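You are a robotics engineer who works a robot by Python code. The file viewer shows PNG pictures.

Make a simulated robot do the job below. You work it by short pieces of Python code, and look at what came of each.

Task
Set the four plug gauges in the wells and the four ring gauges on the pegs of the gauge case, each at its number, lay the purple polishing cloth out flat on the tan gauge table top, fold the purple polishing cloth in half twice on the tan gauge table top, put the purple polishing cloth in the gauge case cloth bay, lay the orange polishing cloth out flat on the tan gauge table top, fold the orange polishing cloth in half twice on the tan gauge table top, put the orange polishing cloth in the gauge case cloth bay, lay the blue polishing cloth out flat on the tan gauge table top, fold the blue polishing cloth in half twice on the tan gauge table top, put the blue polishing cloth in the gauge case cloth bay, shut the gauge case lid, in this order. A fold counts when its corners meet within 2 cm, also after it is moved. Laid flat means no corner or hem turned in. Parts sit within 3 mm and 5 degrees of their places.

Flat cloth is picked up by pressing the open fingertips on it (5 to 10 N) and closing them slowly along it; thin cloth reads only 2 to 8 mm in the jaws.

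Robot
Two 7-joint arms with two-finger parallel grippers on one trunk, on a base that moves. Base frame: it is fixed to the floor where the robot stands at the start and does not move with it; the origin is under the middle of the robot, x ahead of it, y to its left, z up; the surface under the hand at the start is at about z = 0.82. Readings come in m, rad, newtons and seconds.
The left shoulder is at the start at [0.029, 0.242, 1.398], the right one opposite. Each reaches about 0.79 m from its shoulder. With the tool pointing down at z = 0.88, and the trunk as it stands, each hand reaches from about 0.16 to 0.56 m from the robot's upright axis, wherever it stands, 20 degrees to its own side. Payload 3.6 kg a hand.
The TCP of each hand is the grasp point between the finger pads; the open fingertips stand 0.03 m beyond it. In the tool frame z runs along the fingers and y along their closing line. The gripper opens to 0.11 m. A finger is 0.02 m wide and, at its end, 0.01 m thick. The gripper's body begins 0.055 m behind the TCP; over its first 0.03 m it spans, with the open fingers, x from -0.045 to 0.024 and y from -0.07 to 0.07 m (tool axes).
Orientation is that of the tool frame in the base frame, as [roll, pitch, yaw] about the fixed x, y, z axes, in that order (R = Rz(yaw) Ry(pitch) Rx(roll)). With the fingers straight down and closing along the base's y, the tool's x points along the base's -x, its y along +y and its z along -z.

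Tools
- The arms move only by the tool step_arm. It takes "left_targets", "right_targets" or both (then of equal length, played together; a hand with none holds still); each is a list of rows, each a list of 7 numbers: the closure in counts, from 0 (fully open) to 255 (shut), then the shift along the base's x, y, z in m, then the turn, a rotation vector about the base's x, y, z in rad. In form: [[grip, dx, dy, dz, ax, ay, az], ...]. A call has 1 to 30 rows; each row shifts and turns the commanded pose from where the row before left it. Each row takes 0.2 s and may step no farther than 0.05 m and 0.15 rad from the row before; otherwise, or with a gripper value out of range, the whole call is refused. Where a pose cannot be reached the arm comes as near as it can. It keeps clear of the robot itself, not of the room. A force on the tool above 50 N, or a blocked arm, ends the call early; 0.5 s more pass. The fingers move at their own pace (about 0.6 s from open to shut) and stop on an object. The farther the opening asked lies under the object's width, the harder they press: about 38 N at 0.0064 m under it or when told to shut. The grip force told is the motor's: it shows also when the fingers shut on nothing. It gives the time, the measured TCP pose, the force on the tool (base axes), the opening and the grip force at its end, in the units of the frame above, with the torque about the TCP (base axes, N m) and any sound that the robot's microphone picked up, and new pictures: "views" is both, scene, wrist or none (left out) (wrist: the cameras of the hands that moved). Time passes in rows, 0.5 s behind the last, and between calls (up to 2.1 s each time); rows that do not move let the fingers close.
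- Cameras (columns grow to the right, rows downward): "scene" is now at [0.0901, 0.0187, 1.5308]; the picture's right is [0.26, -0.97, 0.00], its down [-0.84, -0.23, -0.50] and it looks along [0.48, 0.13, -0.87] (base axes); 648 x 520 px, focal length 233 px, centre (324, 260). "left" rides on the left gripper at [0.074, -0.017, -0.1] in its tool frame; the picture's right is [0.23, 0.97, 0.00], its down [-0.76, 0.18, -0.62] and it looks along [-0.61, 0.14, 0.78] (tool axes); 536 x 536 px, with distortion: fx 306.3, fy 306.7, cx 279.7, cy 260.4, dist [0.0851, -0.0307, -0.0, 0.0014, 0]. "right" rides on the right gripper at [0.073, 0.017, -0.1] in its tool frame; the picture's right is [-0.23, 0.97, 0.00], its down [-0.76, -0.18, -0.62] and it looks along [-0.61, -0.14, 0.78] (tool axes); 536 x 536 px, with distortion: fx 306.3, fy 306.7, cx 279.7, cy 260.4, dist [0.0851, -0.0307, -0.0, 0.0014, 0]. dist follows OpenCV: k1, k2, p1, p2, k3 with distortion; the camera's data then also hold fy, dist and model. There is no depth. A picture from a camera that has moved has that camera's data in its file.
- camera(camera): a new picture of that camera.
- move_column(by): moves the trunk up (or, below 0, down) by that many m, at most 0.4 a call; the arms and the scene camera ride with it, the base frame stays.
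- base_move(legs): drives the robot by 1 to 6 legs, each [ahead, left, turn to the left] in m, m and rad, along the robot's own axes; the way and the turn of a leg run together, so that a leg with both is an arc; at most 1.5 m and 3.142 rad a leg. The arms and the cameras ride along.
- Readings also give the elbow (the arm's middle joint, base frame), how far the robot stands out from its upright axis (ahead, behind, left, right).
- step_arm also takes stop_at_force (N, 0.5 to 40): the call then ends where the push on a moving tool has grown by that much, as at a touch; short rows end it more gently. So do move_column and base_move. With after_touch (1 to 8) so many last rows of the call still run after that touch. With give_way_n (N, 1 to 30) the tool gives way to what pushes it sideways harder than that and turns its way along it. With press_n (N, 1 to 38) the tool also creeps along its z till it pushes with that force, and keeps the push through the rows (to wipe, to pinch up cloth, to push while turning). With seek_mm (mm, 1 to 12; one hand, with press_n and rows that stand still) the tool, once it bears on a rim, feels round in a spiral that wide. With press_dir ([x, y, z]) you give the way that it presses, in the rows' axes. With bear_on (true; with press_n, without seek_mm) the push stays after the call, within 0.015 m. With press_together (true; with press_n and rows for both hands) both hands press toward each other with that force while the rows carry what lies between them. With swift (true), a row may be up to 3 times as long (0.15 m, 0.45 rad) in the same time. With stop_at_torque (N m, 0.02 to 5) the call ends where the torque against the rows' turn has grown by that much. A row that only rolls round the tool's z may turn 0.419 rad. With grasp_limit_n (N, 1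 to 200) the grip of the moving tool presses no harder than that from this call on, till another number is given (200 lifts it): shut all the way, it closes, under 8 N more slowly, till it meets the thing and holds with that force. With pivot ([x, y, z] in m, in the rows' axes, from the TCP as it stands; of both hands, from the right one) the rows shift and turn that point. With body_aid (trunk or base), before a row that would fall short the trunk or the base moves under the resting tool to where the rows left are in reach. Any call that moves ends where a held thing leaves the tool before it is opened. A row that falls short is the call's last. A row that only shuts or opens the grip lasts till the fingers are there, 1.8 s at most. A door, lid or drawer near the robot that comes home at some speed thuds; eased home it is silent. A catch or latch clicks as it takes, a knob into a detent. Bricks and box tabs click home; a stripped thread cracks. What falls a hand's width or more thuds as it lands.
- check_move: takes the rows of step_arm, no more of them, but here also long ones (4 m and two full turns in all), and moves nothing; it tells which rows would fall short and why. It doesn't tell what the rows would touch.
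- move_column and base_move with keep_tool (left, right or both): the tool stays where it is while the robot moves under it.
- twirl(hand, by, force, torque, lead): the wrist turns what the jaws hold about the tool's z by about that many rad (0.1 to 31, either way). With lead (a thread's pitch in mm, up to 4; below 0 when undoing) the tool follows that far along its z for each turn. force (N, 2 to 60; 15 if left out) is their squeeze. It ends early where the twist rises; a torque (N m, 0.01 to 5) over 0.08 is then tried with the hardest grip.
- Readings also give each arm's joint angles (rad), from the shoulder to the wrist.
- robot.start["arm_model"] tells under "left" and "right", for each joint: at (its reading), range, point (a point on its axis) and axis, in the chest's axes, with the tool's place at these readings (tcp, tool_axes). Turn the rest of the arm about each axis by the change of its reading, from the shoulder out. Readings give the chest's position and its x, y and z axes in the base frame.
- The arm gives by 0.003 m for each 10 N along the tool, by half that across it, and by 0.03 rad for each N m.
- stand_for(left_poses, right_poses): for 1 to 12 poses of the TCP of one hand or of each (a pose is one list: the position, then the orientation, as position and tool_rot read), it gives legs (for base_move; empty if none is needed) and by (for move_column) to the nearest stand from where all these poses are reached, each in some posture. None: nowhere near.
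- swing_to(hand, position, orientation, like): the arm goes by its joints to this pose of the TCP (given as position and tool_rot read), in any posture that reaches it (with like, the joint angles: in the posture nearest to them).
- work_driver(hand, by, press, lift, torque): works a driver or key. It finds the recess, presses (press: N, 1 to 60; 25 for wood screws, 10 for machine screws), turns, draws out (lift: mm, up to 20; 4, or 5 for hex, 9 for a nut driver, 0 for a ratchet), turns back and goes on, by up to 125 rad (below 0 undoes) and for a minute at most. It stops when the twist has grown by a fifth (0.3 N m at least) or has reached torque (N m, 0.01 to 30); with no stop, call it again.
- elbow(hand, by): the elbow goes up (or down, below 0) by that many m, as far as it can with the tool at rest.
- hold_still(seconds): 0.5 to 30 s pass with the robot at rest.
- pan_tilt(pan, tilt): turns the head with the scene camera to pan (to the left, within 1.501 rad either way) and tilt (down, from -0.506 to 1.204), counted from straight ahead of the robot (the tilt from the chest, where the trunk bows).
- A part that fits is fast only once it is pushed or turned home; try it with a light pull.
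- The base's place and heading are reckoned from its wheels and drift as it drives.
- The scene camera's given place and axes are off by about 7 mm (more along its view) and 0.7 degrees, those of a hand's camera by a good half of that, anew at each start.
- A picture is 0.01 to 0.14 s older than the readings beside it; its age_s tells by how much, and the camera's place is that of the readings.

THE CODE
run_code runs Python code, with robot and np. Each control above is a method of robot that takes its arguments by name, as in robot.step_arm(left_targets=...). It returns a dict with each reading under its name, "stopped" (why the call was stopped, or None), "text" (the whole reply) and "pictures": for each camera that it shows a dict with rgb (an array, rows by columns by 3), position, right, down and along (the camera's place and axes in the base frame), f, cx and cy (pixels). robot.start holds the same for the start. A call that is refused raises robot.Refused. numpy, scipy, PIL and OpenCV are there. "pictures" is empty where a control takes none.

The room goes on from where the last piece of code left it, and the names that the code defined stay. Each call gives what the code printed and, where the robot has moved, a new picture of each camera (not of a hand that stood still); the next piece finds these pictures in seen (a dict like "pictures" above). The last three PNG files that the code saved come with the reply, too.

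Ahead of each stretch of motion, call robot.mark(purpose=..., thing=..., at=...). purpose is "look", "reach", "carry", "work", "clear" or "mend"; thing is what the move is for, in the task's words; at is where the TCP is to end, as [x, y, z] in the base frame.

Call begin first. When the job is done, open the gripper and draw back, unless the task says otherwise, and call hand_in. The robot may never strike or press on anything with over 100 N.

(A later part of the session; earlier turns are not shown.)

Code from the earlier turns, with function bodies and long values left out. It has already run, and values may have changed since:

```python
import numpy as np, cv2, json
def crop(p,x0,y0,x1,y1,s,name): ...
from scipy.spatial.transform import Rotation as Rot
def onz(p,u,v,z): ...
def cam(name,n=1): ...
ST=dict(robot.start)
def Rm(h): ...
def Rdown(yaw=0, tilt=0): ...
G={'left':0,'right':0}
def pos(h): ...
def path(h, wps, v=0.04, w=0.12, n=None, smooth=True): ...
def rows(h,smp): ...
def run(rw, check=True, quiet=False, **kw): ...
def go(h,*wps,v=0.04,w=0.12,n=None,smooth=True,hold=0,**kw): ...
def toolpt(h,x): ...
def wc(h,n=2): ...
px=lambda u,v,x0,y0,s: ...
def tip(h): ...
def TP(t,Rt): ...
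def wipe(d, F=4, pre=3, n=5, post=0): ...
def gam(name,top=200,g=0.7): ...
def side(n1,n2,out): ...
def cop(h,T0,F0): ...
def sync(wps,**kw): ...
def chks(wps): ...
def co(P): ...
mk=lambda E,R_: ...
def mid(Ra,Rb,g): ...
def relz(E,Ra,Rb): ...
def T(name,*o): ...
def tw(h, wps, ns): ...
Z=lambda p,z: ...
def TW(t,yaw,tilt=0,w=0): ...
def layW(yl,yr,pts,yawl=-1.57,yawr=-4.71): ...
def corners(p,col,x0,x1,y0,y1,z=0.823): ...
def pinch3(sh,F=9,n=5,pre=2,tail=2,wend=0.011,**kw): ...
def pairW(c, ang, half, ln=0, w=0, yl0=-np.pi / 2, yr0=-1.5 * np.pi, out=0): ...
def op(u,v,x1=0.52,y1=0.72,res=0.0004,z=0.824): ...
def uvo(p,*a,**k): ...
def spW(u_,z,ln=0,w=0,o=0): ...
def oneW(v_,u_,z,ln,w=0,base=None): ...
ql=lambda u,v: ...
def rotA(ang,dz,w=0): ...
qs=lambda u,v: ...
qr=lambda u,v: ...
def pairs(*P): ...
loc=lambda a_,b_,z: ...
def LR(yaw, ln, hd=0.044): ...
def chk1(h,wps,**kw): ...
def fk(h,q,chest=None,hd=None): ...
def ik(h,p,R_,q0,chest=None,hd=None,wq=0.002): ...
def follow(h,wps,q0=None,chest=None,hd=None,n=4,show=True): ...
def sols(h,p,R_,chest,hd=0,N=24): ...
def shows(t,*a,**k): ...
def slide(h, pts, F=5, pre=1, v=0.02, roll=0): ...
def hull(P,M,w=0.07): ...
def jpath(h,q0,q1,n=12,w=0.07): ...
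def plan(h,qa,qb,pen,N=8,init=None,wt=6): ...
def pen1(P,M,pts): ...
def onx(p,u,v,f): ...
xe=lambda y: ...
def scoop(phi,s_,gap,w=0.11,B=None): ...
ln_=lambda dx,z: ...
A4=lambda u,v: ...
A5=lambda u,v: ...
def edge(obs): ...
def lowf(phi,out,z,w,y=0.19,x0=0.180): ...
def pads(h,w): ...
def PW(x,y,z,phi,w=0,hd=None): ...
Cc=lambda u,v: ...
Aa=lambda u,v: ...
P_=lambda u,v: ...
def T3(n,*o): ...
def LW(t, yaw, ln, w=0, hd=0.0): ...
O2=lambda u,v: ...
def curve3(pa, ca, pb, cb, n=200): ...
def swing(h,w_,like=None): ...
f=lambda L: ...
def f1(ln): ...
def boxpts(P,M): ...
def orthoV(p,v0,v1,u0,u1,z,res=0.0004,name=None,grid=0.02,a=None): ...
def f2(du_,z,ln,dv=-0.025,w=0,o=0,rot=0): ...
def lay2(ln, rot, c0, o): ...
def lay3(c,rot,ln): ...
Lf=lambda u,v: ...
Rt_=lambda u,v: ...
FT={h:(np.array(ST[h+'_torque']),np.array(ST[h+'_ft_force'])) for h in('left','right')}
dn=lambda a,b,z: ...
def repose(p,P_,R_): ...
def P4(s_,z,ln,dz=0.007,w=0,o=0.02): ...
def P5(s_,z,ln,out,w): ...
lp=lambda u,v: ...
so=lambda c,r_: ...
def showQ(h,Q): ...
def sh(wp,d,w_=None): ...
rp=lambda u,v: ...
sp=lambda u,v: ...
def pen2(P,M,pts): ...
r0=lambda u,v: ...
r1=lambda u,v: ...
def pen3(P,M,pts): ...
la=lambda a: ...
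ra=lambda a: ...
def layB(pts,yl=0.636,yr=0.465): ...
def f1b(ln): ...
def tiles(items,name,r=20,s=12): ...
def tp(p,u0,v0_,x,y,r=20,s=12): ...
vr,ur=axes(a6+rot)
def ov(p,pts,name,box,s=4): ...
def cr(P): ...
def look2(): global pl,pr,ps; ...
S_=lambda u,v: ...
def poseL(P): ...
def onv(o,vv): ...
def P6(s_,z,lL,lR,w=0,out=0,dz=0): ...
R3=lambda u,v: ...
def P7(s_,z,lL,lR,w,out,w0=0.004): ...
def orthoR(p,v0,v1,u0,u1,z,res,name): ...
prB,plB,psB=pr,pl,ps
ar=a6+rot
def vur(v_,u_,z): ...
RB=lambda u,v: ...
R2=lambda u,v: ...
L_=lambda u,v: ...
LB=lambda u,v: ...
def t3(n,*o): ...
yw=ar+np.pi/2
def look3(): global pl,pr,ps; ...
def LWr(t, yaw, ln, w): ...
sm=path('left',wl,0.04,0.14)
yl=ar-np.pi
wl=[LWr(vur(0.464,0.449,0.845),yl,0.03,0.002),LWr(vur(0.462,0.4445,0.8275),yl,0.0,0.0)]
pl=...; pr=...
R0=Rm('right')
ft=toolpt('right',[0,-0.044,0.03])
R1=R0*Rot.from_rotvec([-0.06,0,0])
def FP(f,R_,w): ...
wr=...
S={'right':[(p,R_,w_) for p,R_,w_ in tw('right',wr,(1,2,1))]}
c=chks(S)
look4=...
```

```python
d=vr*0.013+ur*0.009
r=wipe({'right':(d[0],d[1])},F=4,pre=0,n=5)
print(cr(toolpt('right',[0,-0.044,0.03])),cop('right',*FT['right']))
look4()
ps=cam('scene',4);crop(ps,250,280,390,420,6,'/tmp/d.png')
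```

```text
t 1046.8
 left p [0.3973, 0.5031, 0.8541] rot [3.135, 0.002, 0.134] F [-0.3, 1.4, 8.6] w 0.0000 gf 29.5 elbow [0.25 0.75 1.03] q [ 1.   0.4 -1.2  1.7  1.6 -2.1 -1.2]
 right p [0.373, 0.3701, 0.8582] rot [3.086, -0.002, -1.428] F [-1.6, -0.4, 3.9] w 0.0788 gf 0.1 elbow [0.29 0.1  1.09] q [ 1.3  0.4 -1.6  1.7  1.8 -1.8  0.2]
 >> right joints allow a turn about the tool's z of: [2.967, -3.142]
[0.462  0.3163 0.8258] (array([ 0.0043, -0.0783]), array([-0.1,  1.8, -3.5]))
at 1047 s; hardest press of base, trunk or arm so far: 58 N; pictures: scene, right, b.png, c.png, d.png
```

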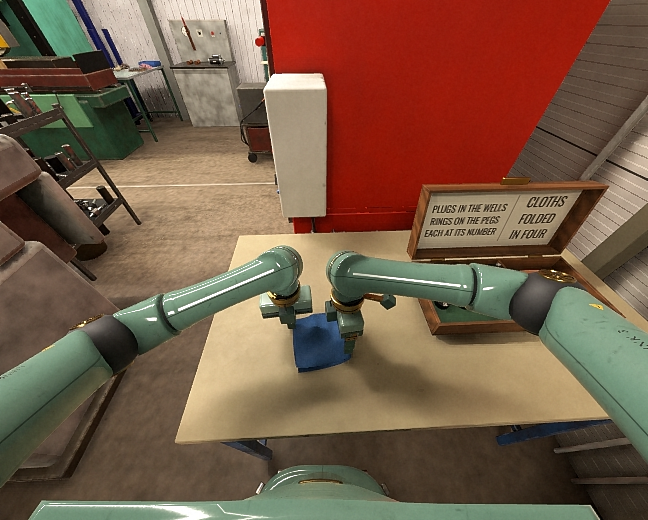

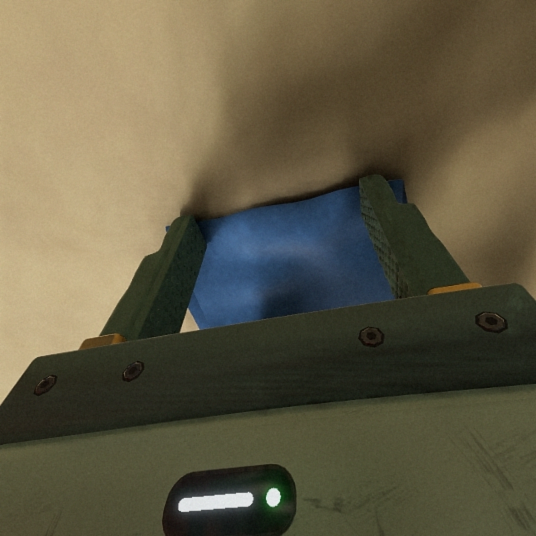

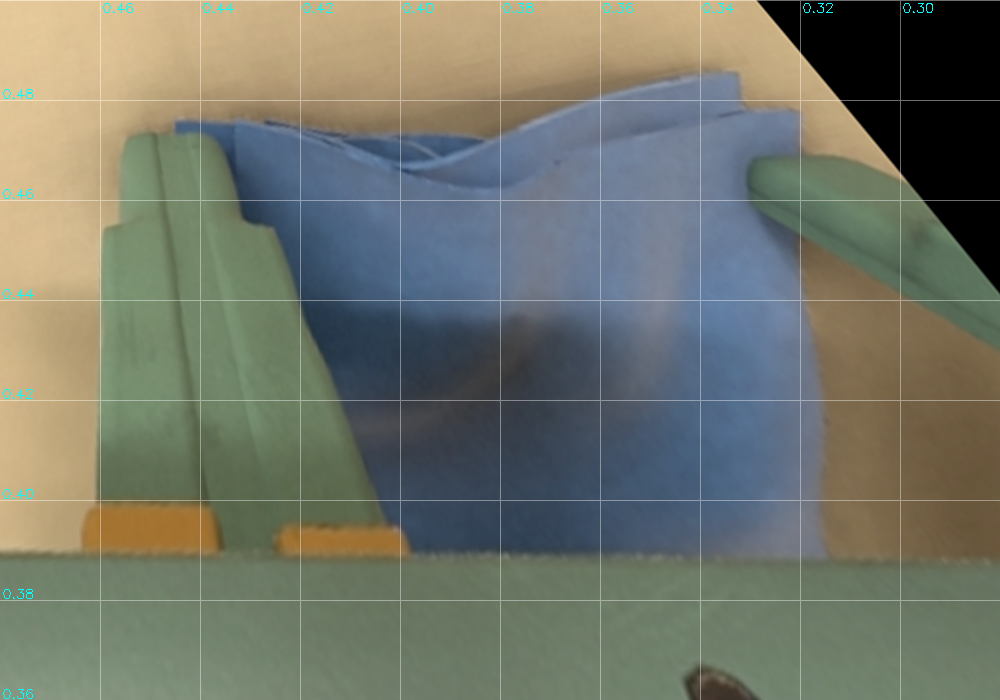

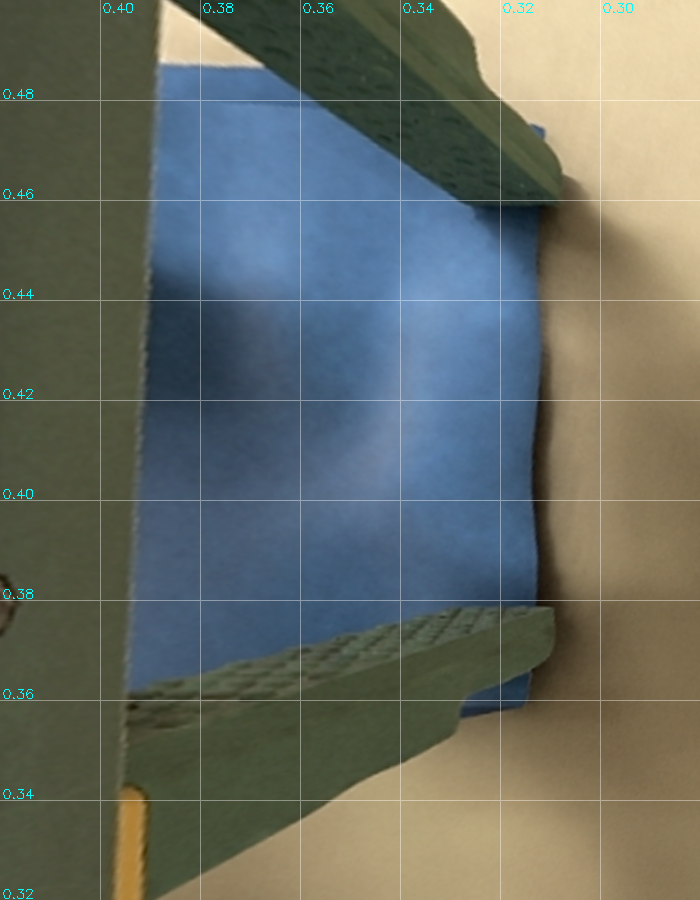

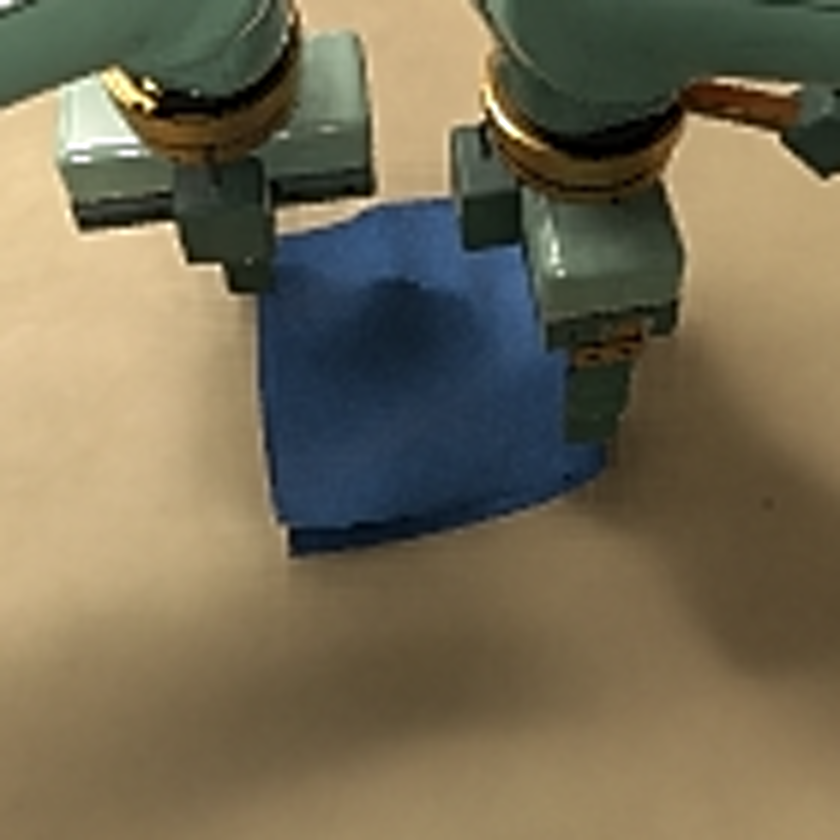

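```python
r=go('right',(pos('right')+[0,0,0.012]-ur*0.004,None,None),v=0.005,hold=1)
FT['right']=(np.array(ST['right_torque']),np.array(ST['right_ft_force']))
print(cr(toolpt('right',[0,-0.044,0.03])))
look4()
crop(pl,260,170,536,330,4,'/tmp/a.png');gam('/tmp/a.png',220,0.8)
```

```text
t 1048.1
 left p [0.3974, 0.5031, 0.8541] rot [3.135, 0.002, 0.134] F [-0.8, 1.6, 8.6] w 0.0000 gf 29.4 elbow [0.25 0.76 1.03] q [ 1.   0.4 -1.2  1.7  1.6 -2.1 -1.2]
 right p [0.3738, 0.3663, 0.8688] rot [3.082, -0.003, -1.428] F [-0.3, -0.2, 0.1] w 0.0790 gf 0.0 elbow [0.29 0.1  1.09] q [ 1.3  0.4 -1.6  1.7  1.8 -1.8  0.2]
 >> right joints allow a turn about the tool's z of: [3.142, -3.316]
[0.4621 0.3124 0.8362]
at 1048 s; hardest press of base, trunk or arm so far: 58 N; pictures: scene, right, b.png, c.png, a.png
```

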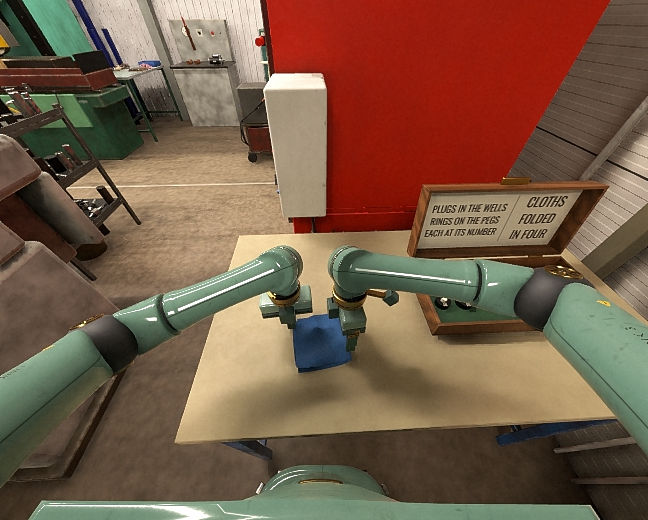

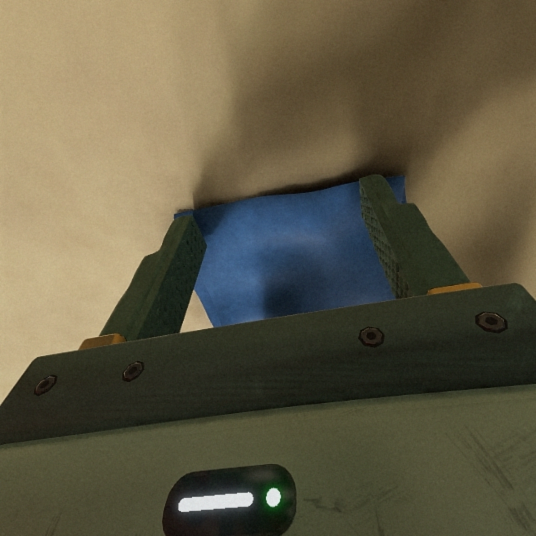

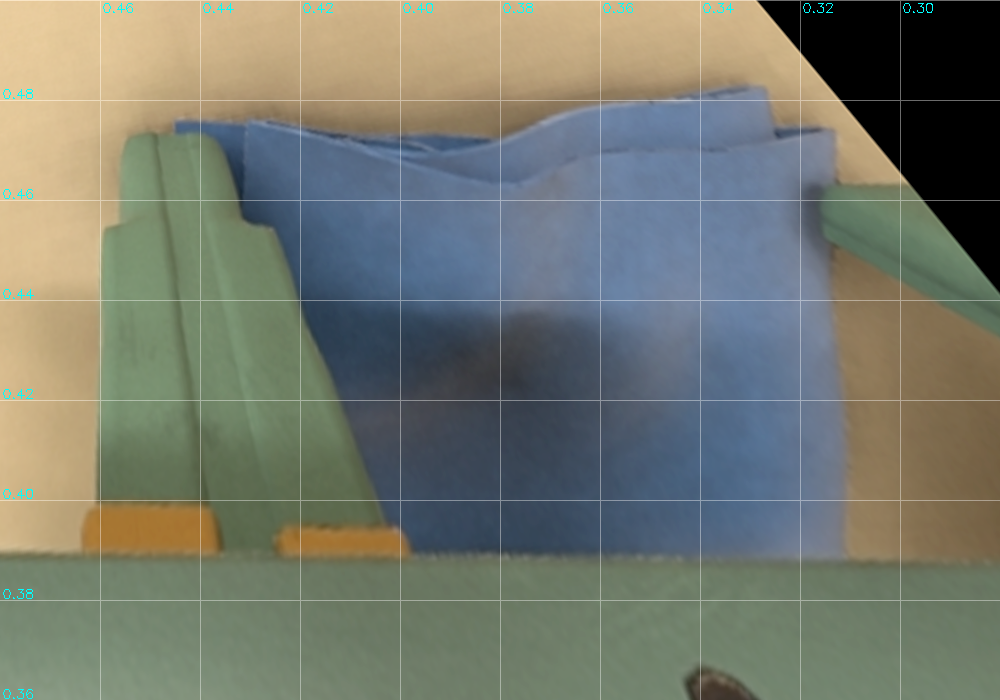

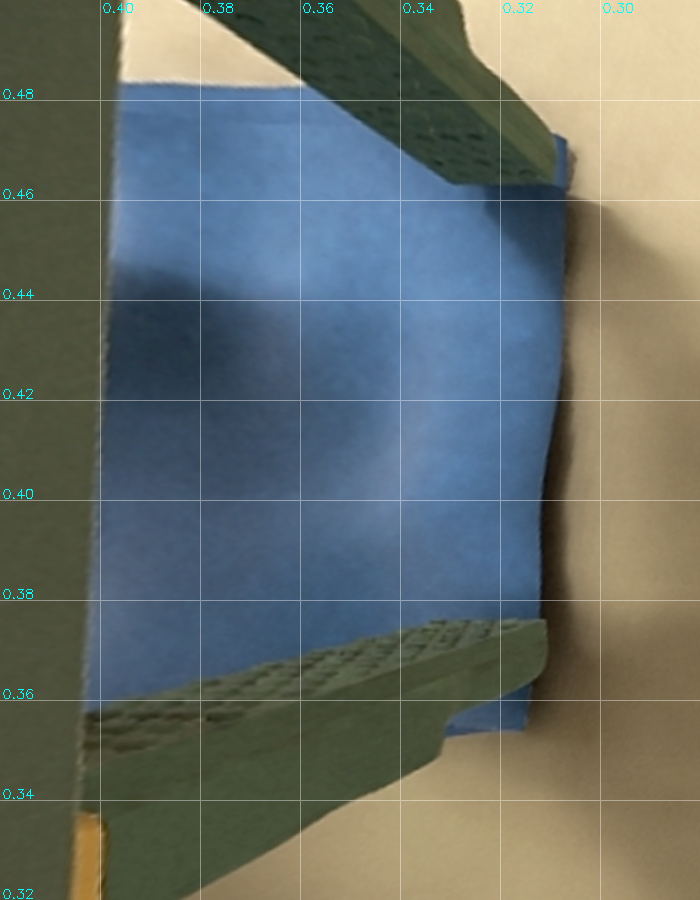

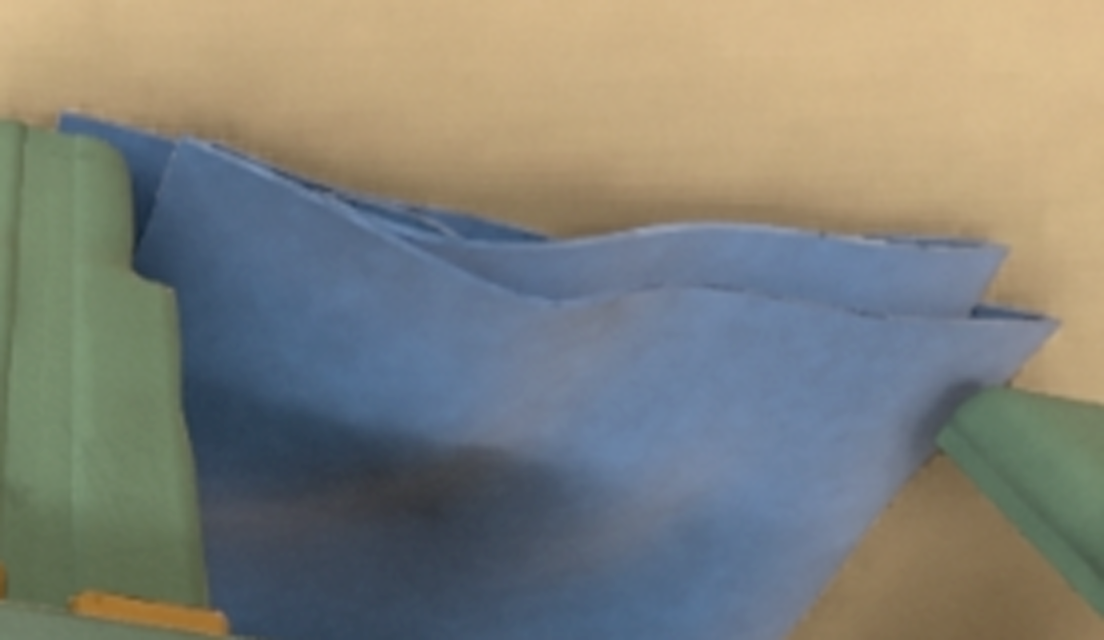

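```python
R1=Rm('right')
f=vur(0.459,0.305,0.8255)
wr=[FP(f+[0,0,0.005],R1,0.079),FP(f,R1,0.079)]
r=sync({'right':tw('right',wr,(1,2))},quiet=True)
r=run({'right':[[G['right'],0,0,0,0,0,0]]*2},press_n=4,quiet=True)
print(cr(toolpt('right',[0,-0.044,0.03])),cop('right',*FT['right']))
pl=wc('left',4);orthoR(pl,0.36,0.50,0.28,0.48,0.824,0.0002,'/tmp/a.png');gam('/tmp/a.png',220,0.8)
d=vr*0.010+ur*0.006
r=wipe({'right':(d[0],d[1])},F=4,pre=0,n=4)
print(cr(toolpt('right',[0,-0.044,0.03])),cop('right',*FT['right']))
look4()
```

```text
[0.4589 0.3056 0.8252] (array([-0.0245, -0.0334]), array([ 0.3,  0.4, -3.1]))
t 1050.8
 left p [0.3973, 0.503, 0.8541] rot [3.135, 0.002, 0.134] F [0.0, 1.2, 8.2] w 0.0000 gf 29.4 elbow [0.25 0.75 1.03] q [ 1.   0.4 -1.2  1.7  1.6 -2.1 -1.2]
 right p [0.3804, 0.3656, 0.8576] rot [3.086, -0.002, -1.428] F [-1.4, -0.7, 3.9] w 0.0788 gf 0.1 elbow [0.29 0.1  1.09] q [ 1.3  0.4 -1.6  1.7  1.8 -1.8  0.2]
 >> right joints allow a turn about the tool's z of: [2.967, -3.142]
[0.4687 0.3109 0.8252] (array([-0.0065, -0.0603]), array([ 0.3,  1.4, -3.7]))
at 1051 s; hardest press of base, trunk or arm so far: 58 N; pictures: scene, right, a.png, b.png, c.png
```

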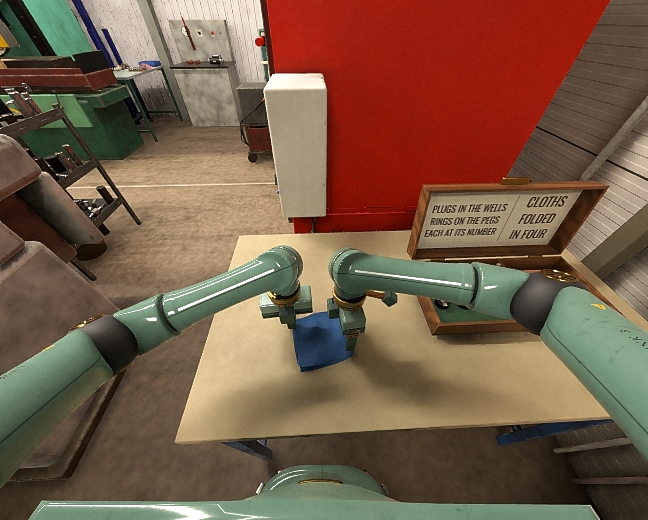

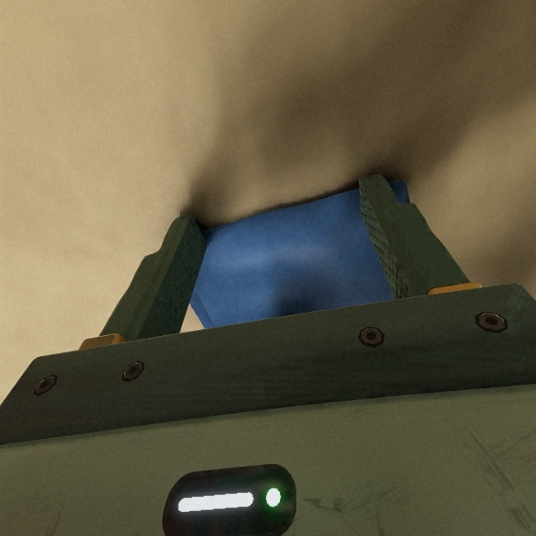

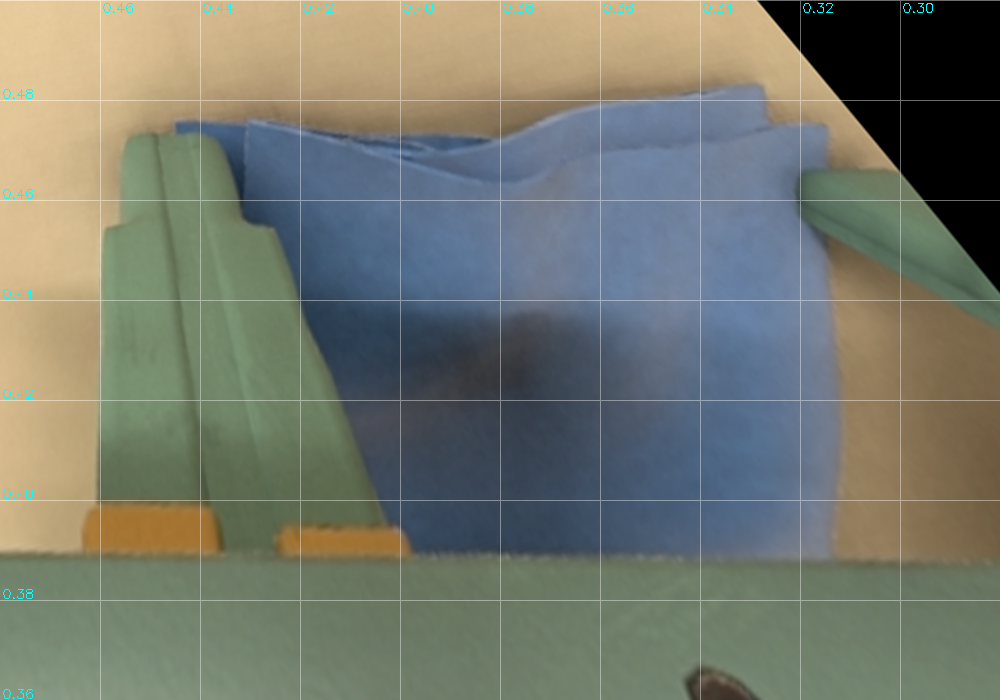

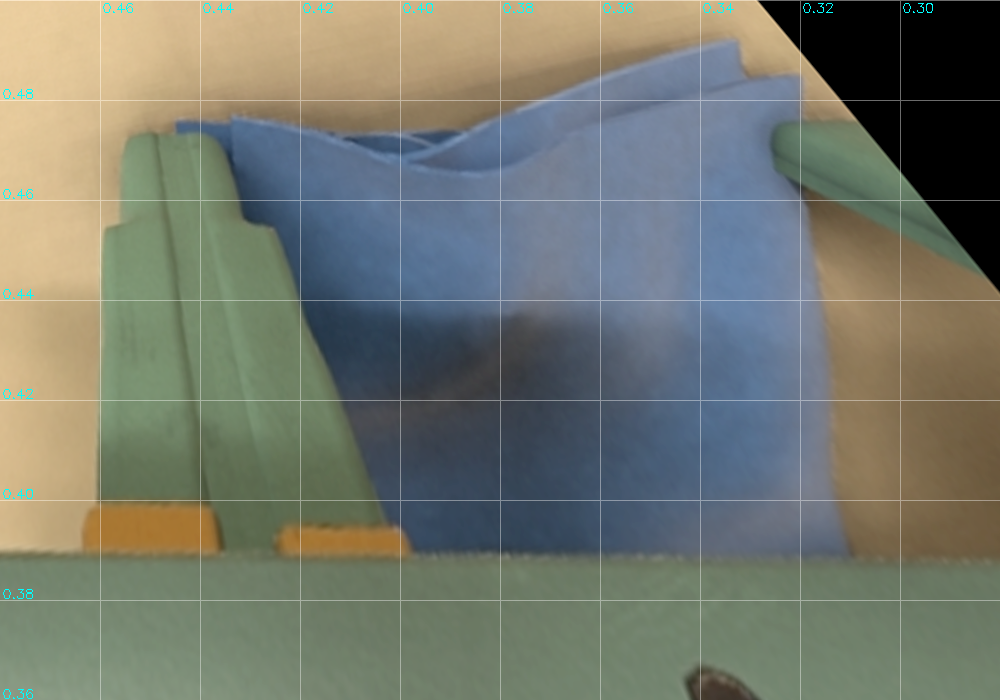

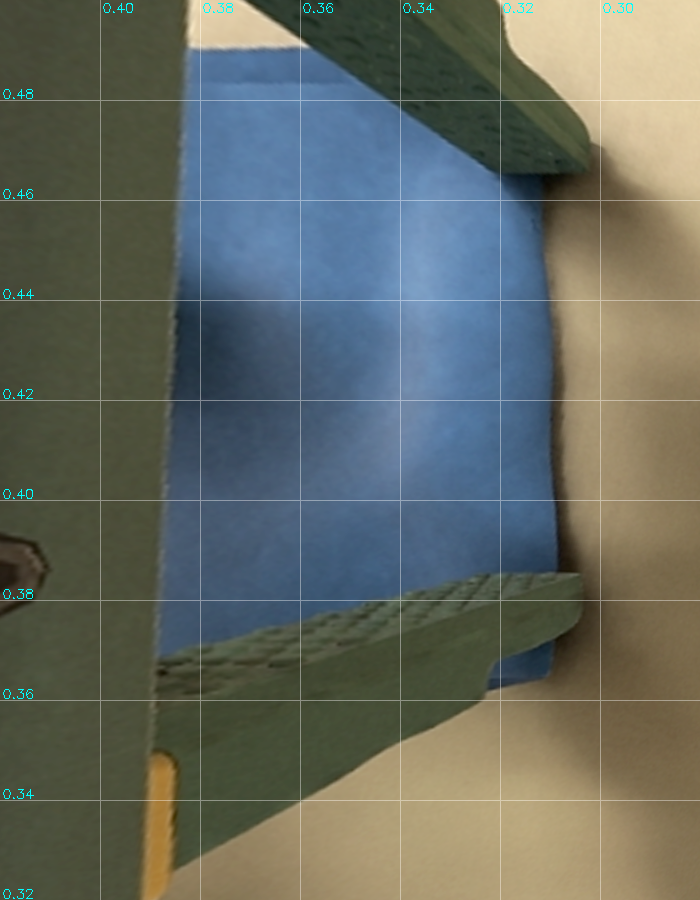

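```python
robot.mark(purpose='clear',thing='blue polishing cloth',at=[float(x) for x in pos('left')+[0,0,0.03]])
pL=pos('left');pR=pos('right');RLn=Rm('left');RRn=Rm('right')
S={'right':tw('right',[(pR+[0,0,0.008],RRn,0.079),(pR+[0,0,0.035],Rdown(yw),0.07)],(2,4)),
   'left':[(pL,RLn,0.0)]*3+tw('left',[(pL+[0,0,0.008],RLn,0.0),(pL+[0,0,0.03]+ur*0.012,RLn,0.02)],(1,2))}
r=sync(S)
print(cr(tip('left')),cr(tip('right')))
for h in('left','right'):FT[h]=(np.array(ST[h+'_torque']),np.array(ST[h+'_ft_force']))
look4();ps=cam('scene',4)
crop(pl,240,160,516,320,4,'/tmp/a.png');gam('/tmp/a.png',220,0.8)
crop(ps,250,280,390,420,6,'/tmp/c.png')
```

```text
t 1052.8
 left p [0.3956, 0.5154, 0.8806] rot [3.135, 0.003, 0.134] F [-0.2, 0.2, -0.1] w 0.0200 gf 0.1 elbow [0.26 0.77 1.04] q [ 1.   0.4 -1.2  1.7  1.7 -2.1 -1.1]
 right p [0.3806, 0.3664, 0.8912] rot [3.138, -0.002, -1.434] F [0.0, -0.2, 0.2] w 0.0692 gf 0.0 elbow [0.3  0.09 1.11] q [ 1.3  0.4 -1.6  1.8  1.8 -1.8  0.2]
 >> left joints allow a turn about the tool's z of: [1.92, -4.189]
 >> right joints allow a turn about the tool's z of: [2.793, -3.316]
[0.4617 0.4568 0.8506] [0.4267 0.3114 0.8612]
at 1053 s; hardest press of base, trunk or arm so far: 58 N; pictures: scene, right, left, b.png, a.png, c.png
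```

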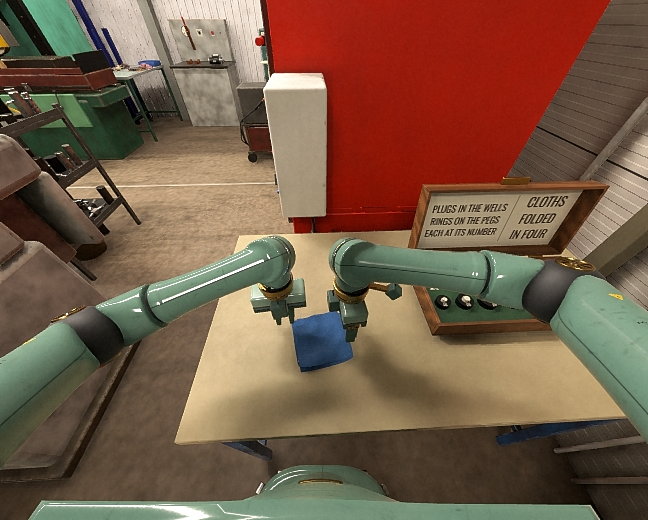

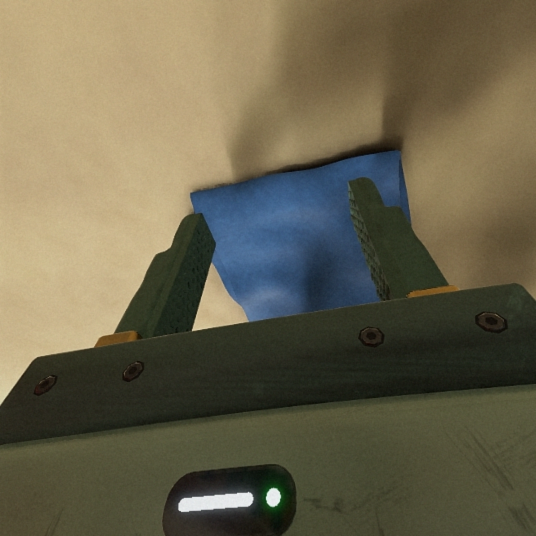

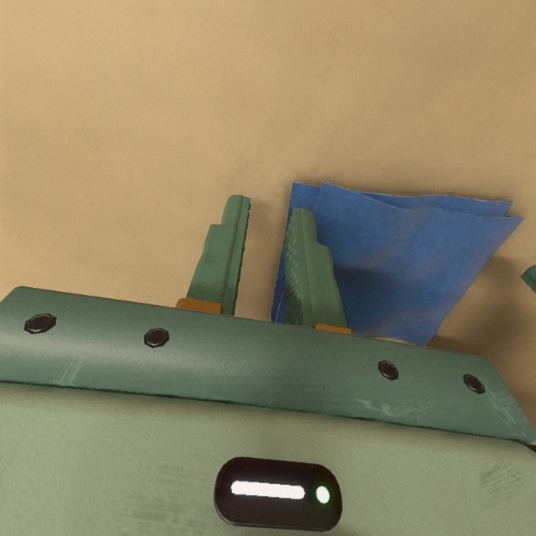

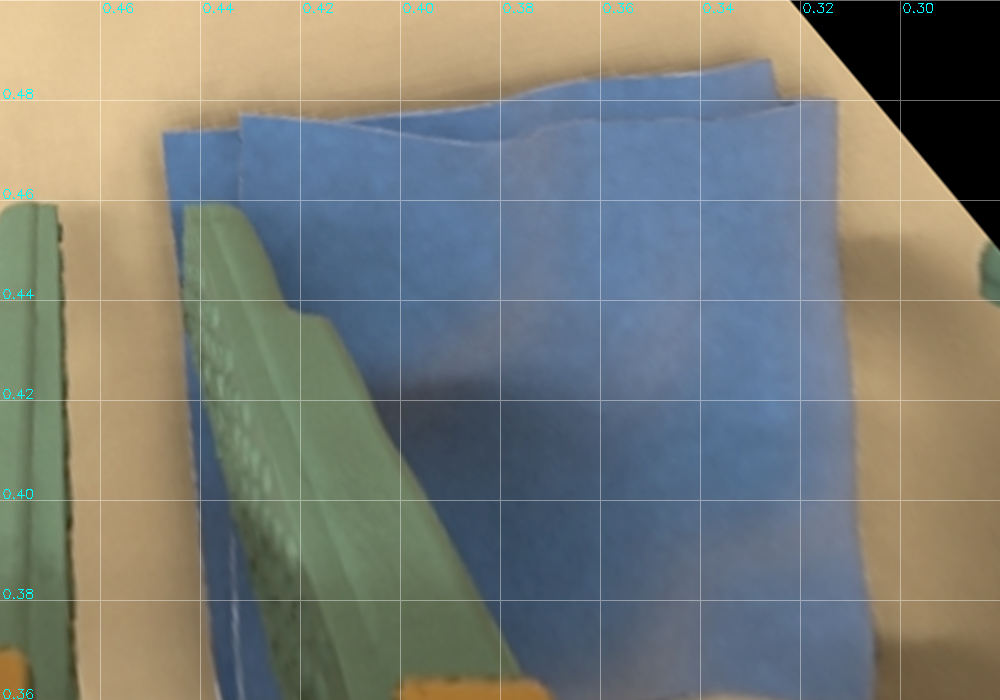

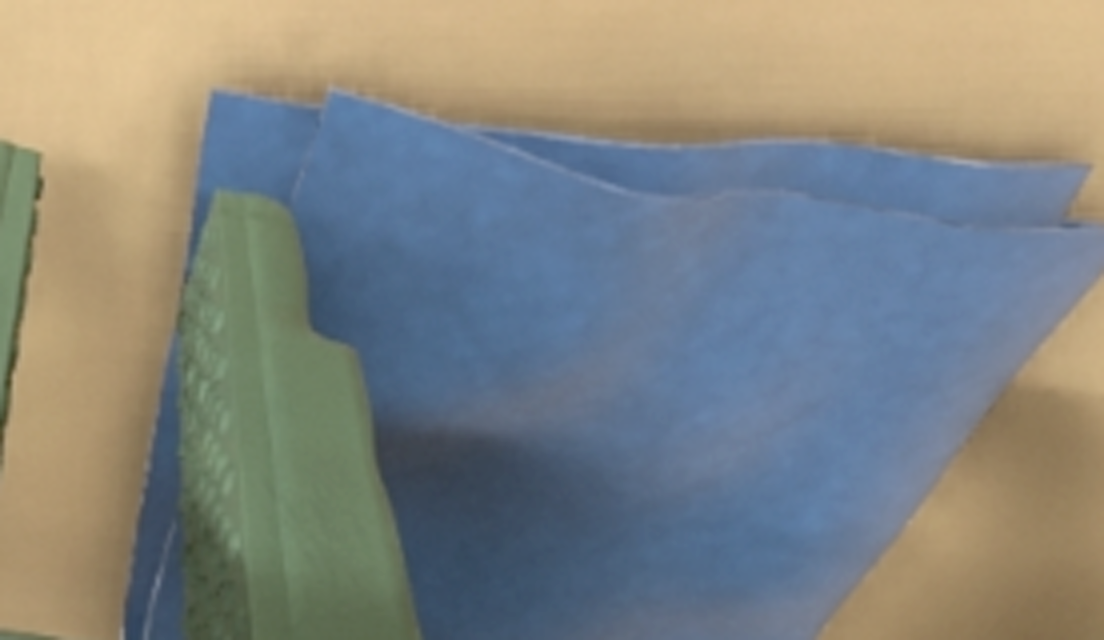

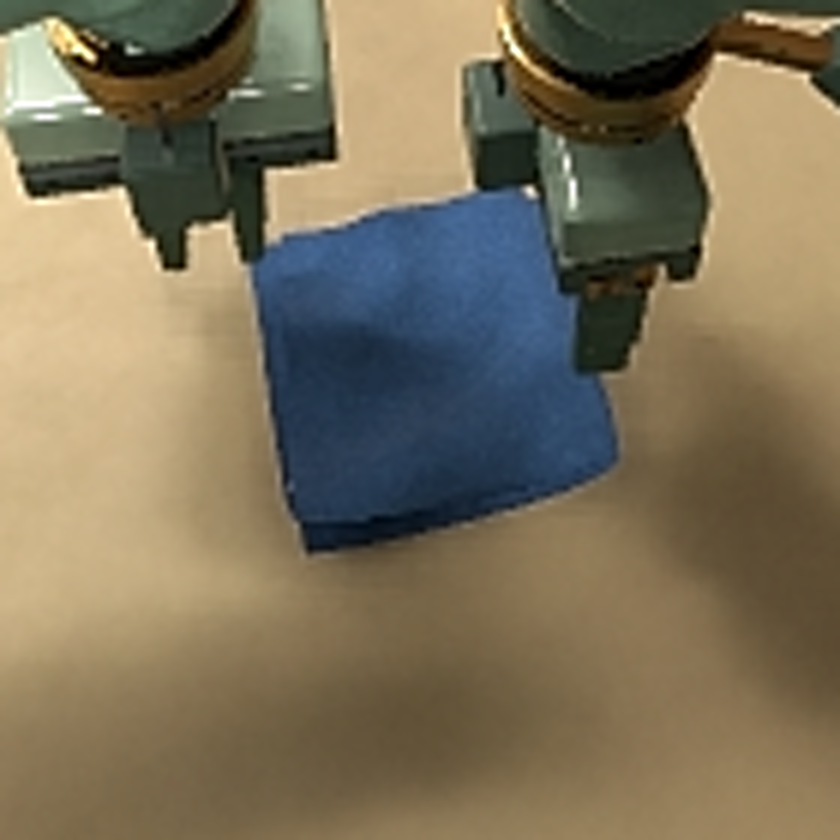

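```python
orthoR(psB,0.32,0.50,0.28,0.48,0.823,0.00025,'/tmp/a.png');orthoR(ps,0.32,0.50,0.28,0.48,0.823,0.00025,'/tmp/b.png');side('/tmp/a.png','/tmp/b.png','/tmp/c.png');gam('/tmp/c.png',200,0.6)
orthoR(pr,0.32,0.50,0.28,0.44,0.823,0.0002,'/tmp/d.png');gam('/tmp/d.png',200,0.6)
```

```text
at 1053 s; hardest press of base, trunk or arm so far: 58 N; pictures: c.png, d.png
```

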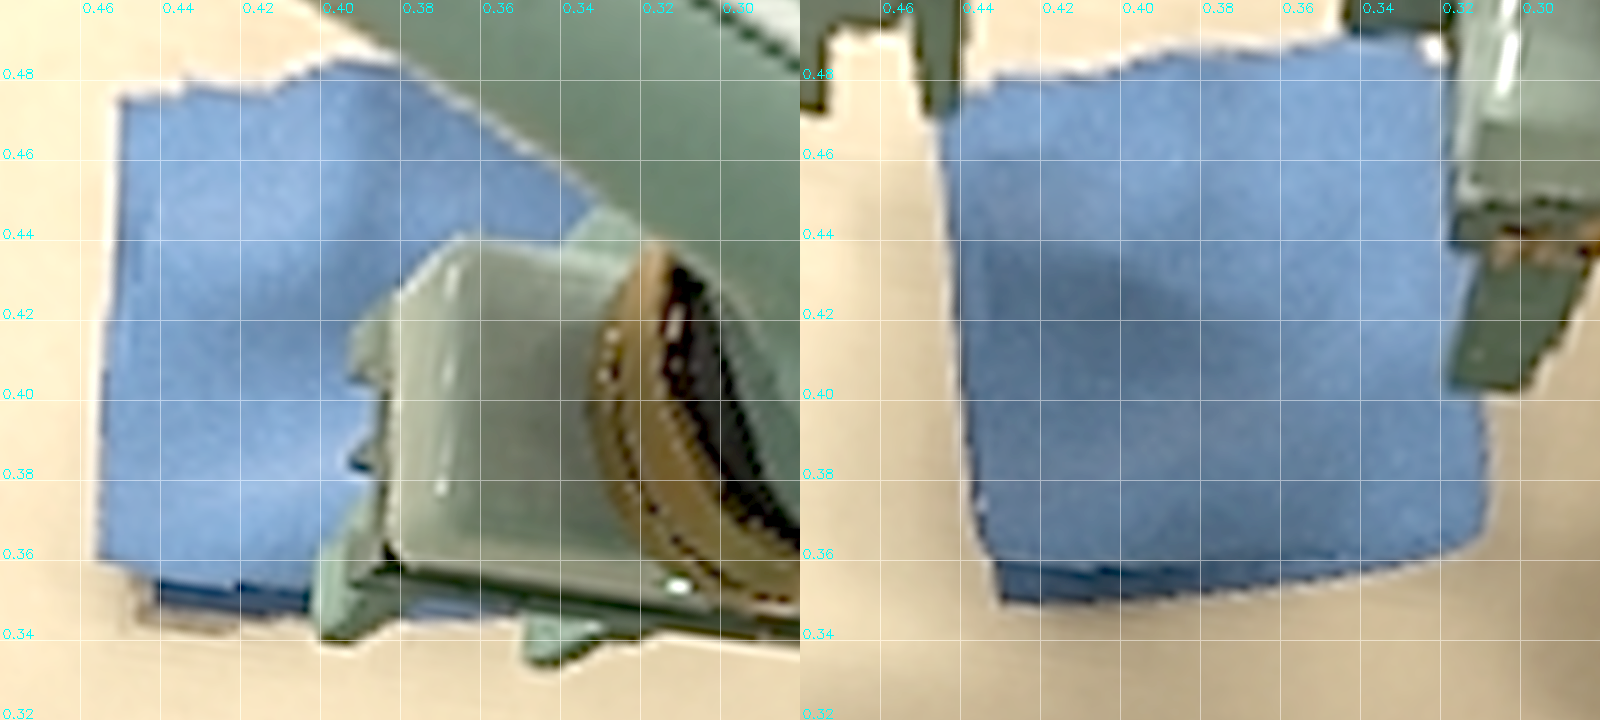

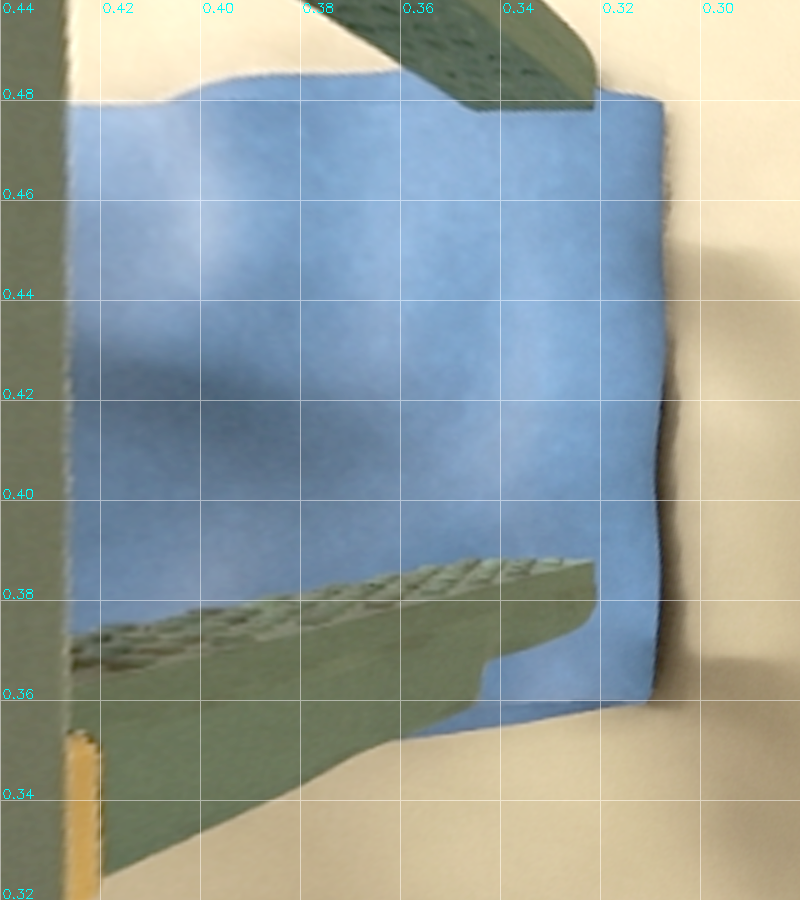

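```python
wl=[TW(vur(0.485,0.45,0.856),yl,0.4,0.06),TW(vur(0.498,0.437,0.842),yl,0.8,0.09)]
sm=path('left',wl,0.03,0.12);c=robot.check_move(left_targets=rows('left',sm))['text'];print(len(sm),c)
if 'every' in c:
    robot.mark(purpose='look',thing='blue polishing cloth',at=[float(x) for x in wl[-1][0]])
    r=go('left',*wl,v=0.03,w=0.12,hold=1)
    plC=pl;pl=wc('left',6);print(cr(pl['position']))
    crop(pl,200,170,400,270,5,'/tmp/a.png');gam('/tmp/a.png',220,0.8)
```

```text
9 left hand would fall short: row 8, 9 (row 8: the arm is stretched; short by 0.006 m and 0.07 rad; the last pose is in reach with the trunk moved by -0.15 m; with body_aid the robot looks for a place from which the rows are in reach)
at 1053 s; hardest press of base, trunk or arm so far: 58 N; pictures: scene
```

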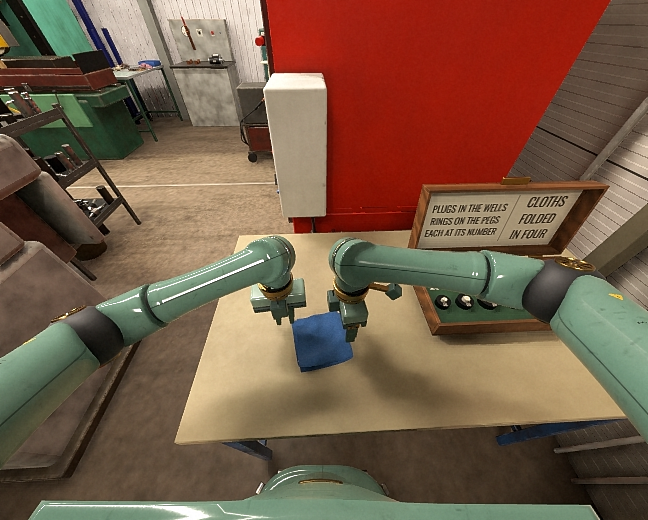

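```python
for dy,tl_ in((0.35,0.7),(0.5,0.7),(0.35,0.62),(0.5,0.6)):
    wl=[TW(vur(0.48,0.452,0.854),yl+dy/2,tl_/2,0.06),TW(vur(0.49,0.445,0.840),yl+dy,tl_,0.09)]
    sm=path('left',wl,0.03,0.12);c=robot.check_move(left_targets=rows('left',sm))['text'];print(dy,tl_,len(sm),c[:100])
    if 'every' in c: break
if 'every' in c:
    robot.mark(purpose='look',thing='blue polishing cloth',at=[float(x) for x in wl[-1][0]])
    r=go('left',*wl,v=0.03,w=0.12,hold=1)
    plC=pl;pl=wc('left',6);print(cr(pl['position']))
    crop(pl,200,170,400,270,5,'/tmp/a.png');gam('/tmp/a.png',220,0.8)
```

```text
0.35 0.7 8 every row is in reach
t 1054.8
 left p [0.4415, 0.516, 0.8632] rot [-3.14, 0.703, 0.485] F [-0.4, 0.4, 2.0] w 0.0900 gf 0.0 elbow [0.29 0.69 1.07] q [ 1.2  0.2 -1.1  0.8  2.4 -2.3 -1.3]
 right p [0.3807, 0.3663, 0.8911] rot [3.138, -0.002, -1.434] F [-0.3, -0.3, 0.1] w 0.0692 gf 0.1 elbow [0.3  0.09 1.11] q [ 1.3  0.4 -1.6  1.8  1.8 -1.8  0.2]
 >> left joints allow a turn about the tool's z of: [2.094, -4.538]
[0.6218 0.5069 0.8889]
at 1055 s; hardest press of base, trunk or arm so far: 58 N; pictures: scene, left, a.png
```

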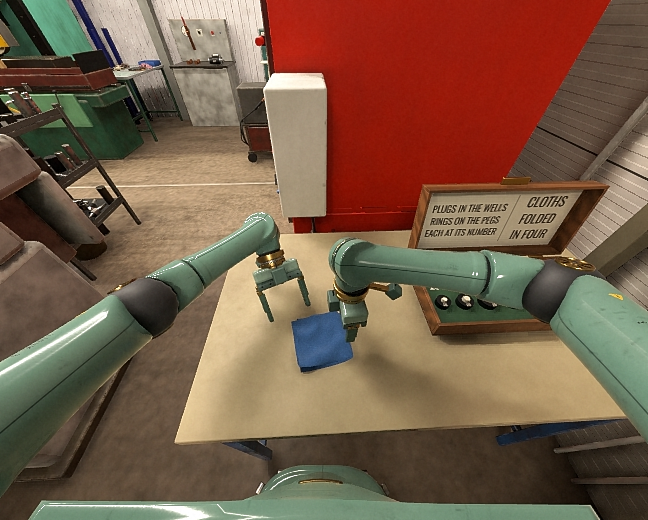

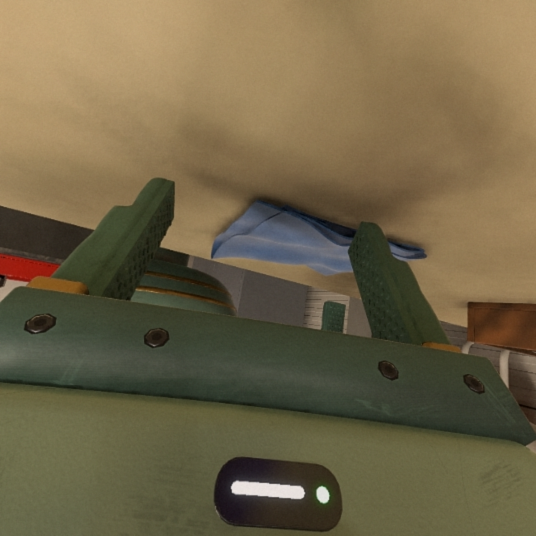

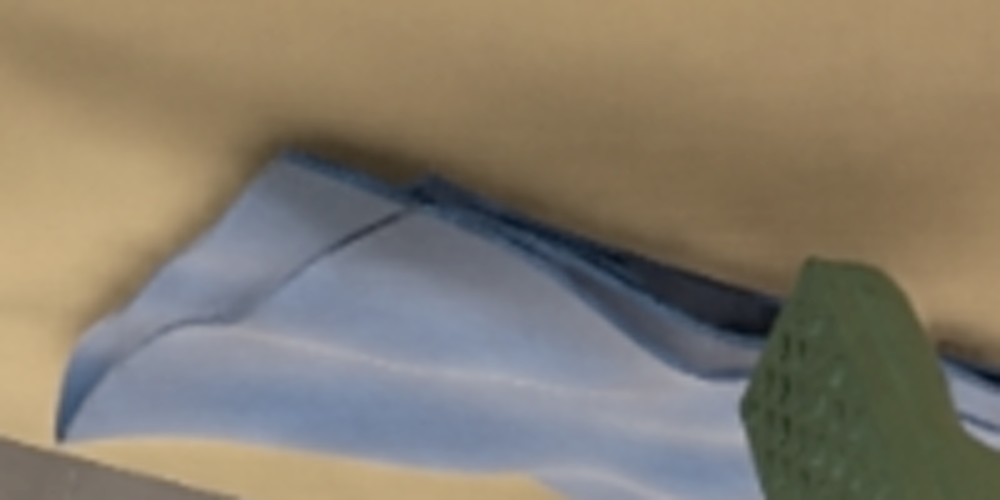

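```python
crop(pl,245,188,325,228,13,'/tmp/a.png');gam('/tmp/a.png',200,0.7)
L5=lambda u,v:(pl,*px(u,v,200,170,5));LC=lambda u,v:(plC,*px(u,v,240,160,4))
A=t3('A',L5(281,155),LC(212,91));D=t3('D',L5(418,200),LC(330,88))
for z in(0.821,0.822,0.823): 
    C=onz(*L5(432,173),z);print(cr(C),np.linalg.norm(A-C).round(4),np.linalg.norm(D-C).round(4))
print(np.linalg.norm(A-D))
print(cr(onz(*L5(62,441),0.838)))
```

```text
A [0.4735 0.4476 0.8244] [0.0, 0.0]
D [0.478  0.4324 0.8259] [0.0001, 0.0001]
Traceback (most recent call last):
  File "code498", line 5, in <module>
    C=onz(*L5(432,173),z);print(cr(C),np.linalg.norm(A-C).round(4),np.linalg.norm(D-C).round(4))
  File "code2", line 13, in onz
    o,d=ray(p,u,v); return o+d*(z-o[2])/d[2]
        ~~~^^^^^^^
  File "code2", line 10, in ray
    x,y=cv2.undistortPoints(np.array([[[u,v]]],float),K(p),D(p))[0,0]
                                                           ~^^^
TypeError: 'numpy.ndarray' object is not callable
at 1055 s; hardest press of base, trunk or arm so far: 58 N; pictures: a.png
```

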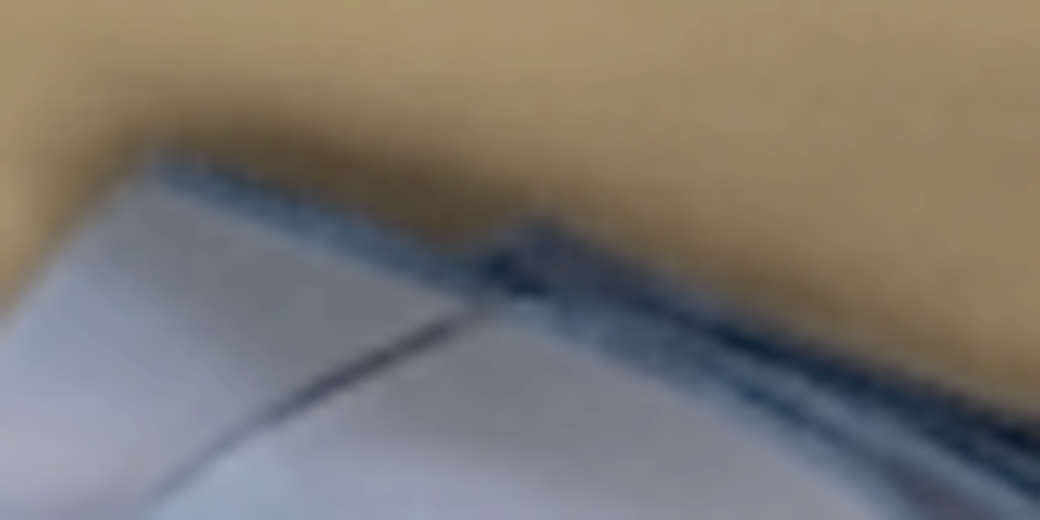

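```python
cA,cD=A,D
def D(p): return np.array(p.get('dist',np.zeros(5)),float)
L13=lambda u,v:(pl,*px(u,v,245,188,13))
for z in(0.821,0.822,0.823): 
    cC=onz(*L13(538,212),z);print(cr(cC),np.linalg.norm(cA-cC).round(4),np.linalg.norm(cD-cC).round(4))
print(np.linalg.norm(cA-cD))
print(cr(onz(*L13(452,250),0.822)),cr(onz(*L13(480,265),0.823)))
print(cr(t3('lip top',L5(62,441),(ps,*px(303,522,250,280,6)))))
```

```text
[0.4758 0.43   0.821 ] 0.018 0.0059
[0.478  0.4312 0.822 ] 0.0172 0.0041
[0.4801 0.4323 0.823 ] 0.0167 0.0035
0.01589252127859601
[0.4711 0.4316 0.822 ] [0.4729 0.431  0.823 ]
lip top [0.3543 0.4308 0.8388] [0.0009, 0.0009]
[0.3543 0.4308 0.8388]
at 1055 s; hardest press of base, trunk or arm so far: 58 N; pictures: none, as the robot has not moved
```

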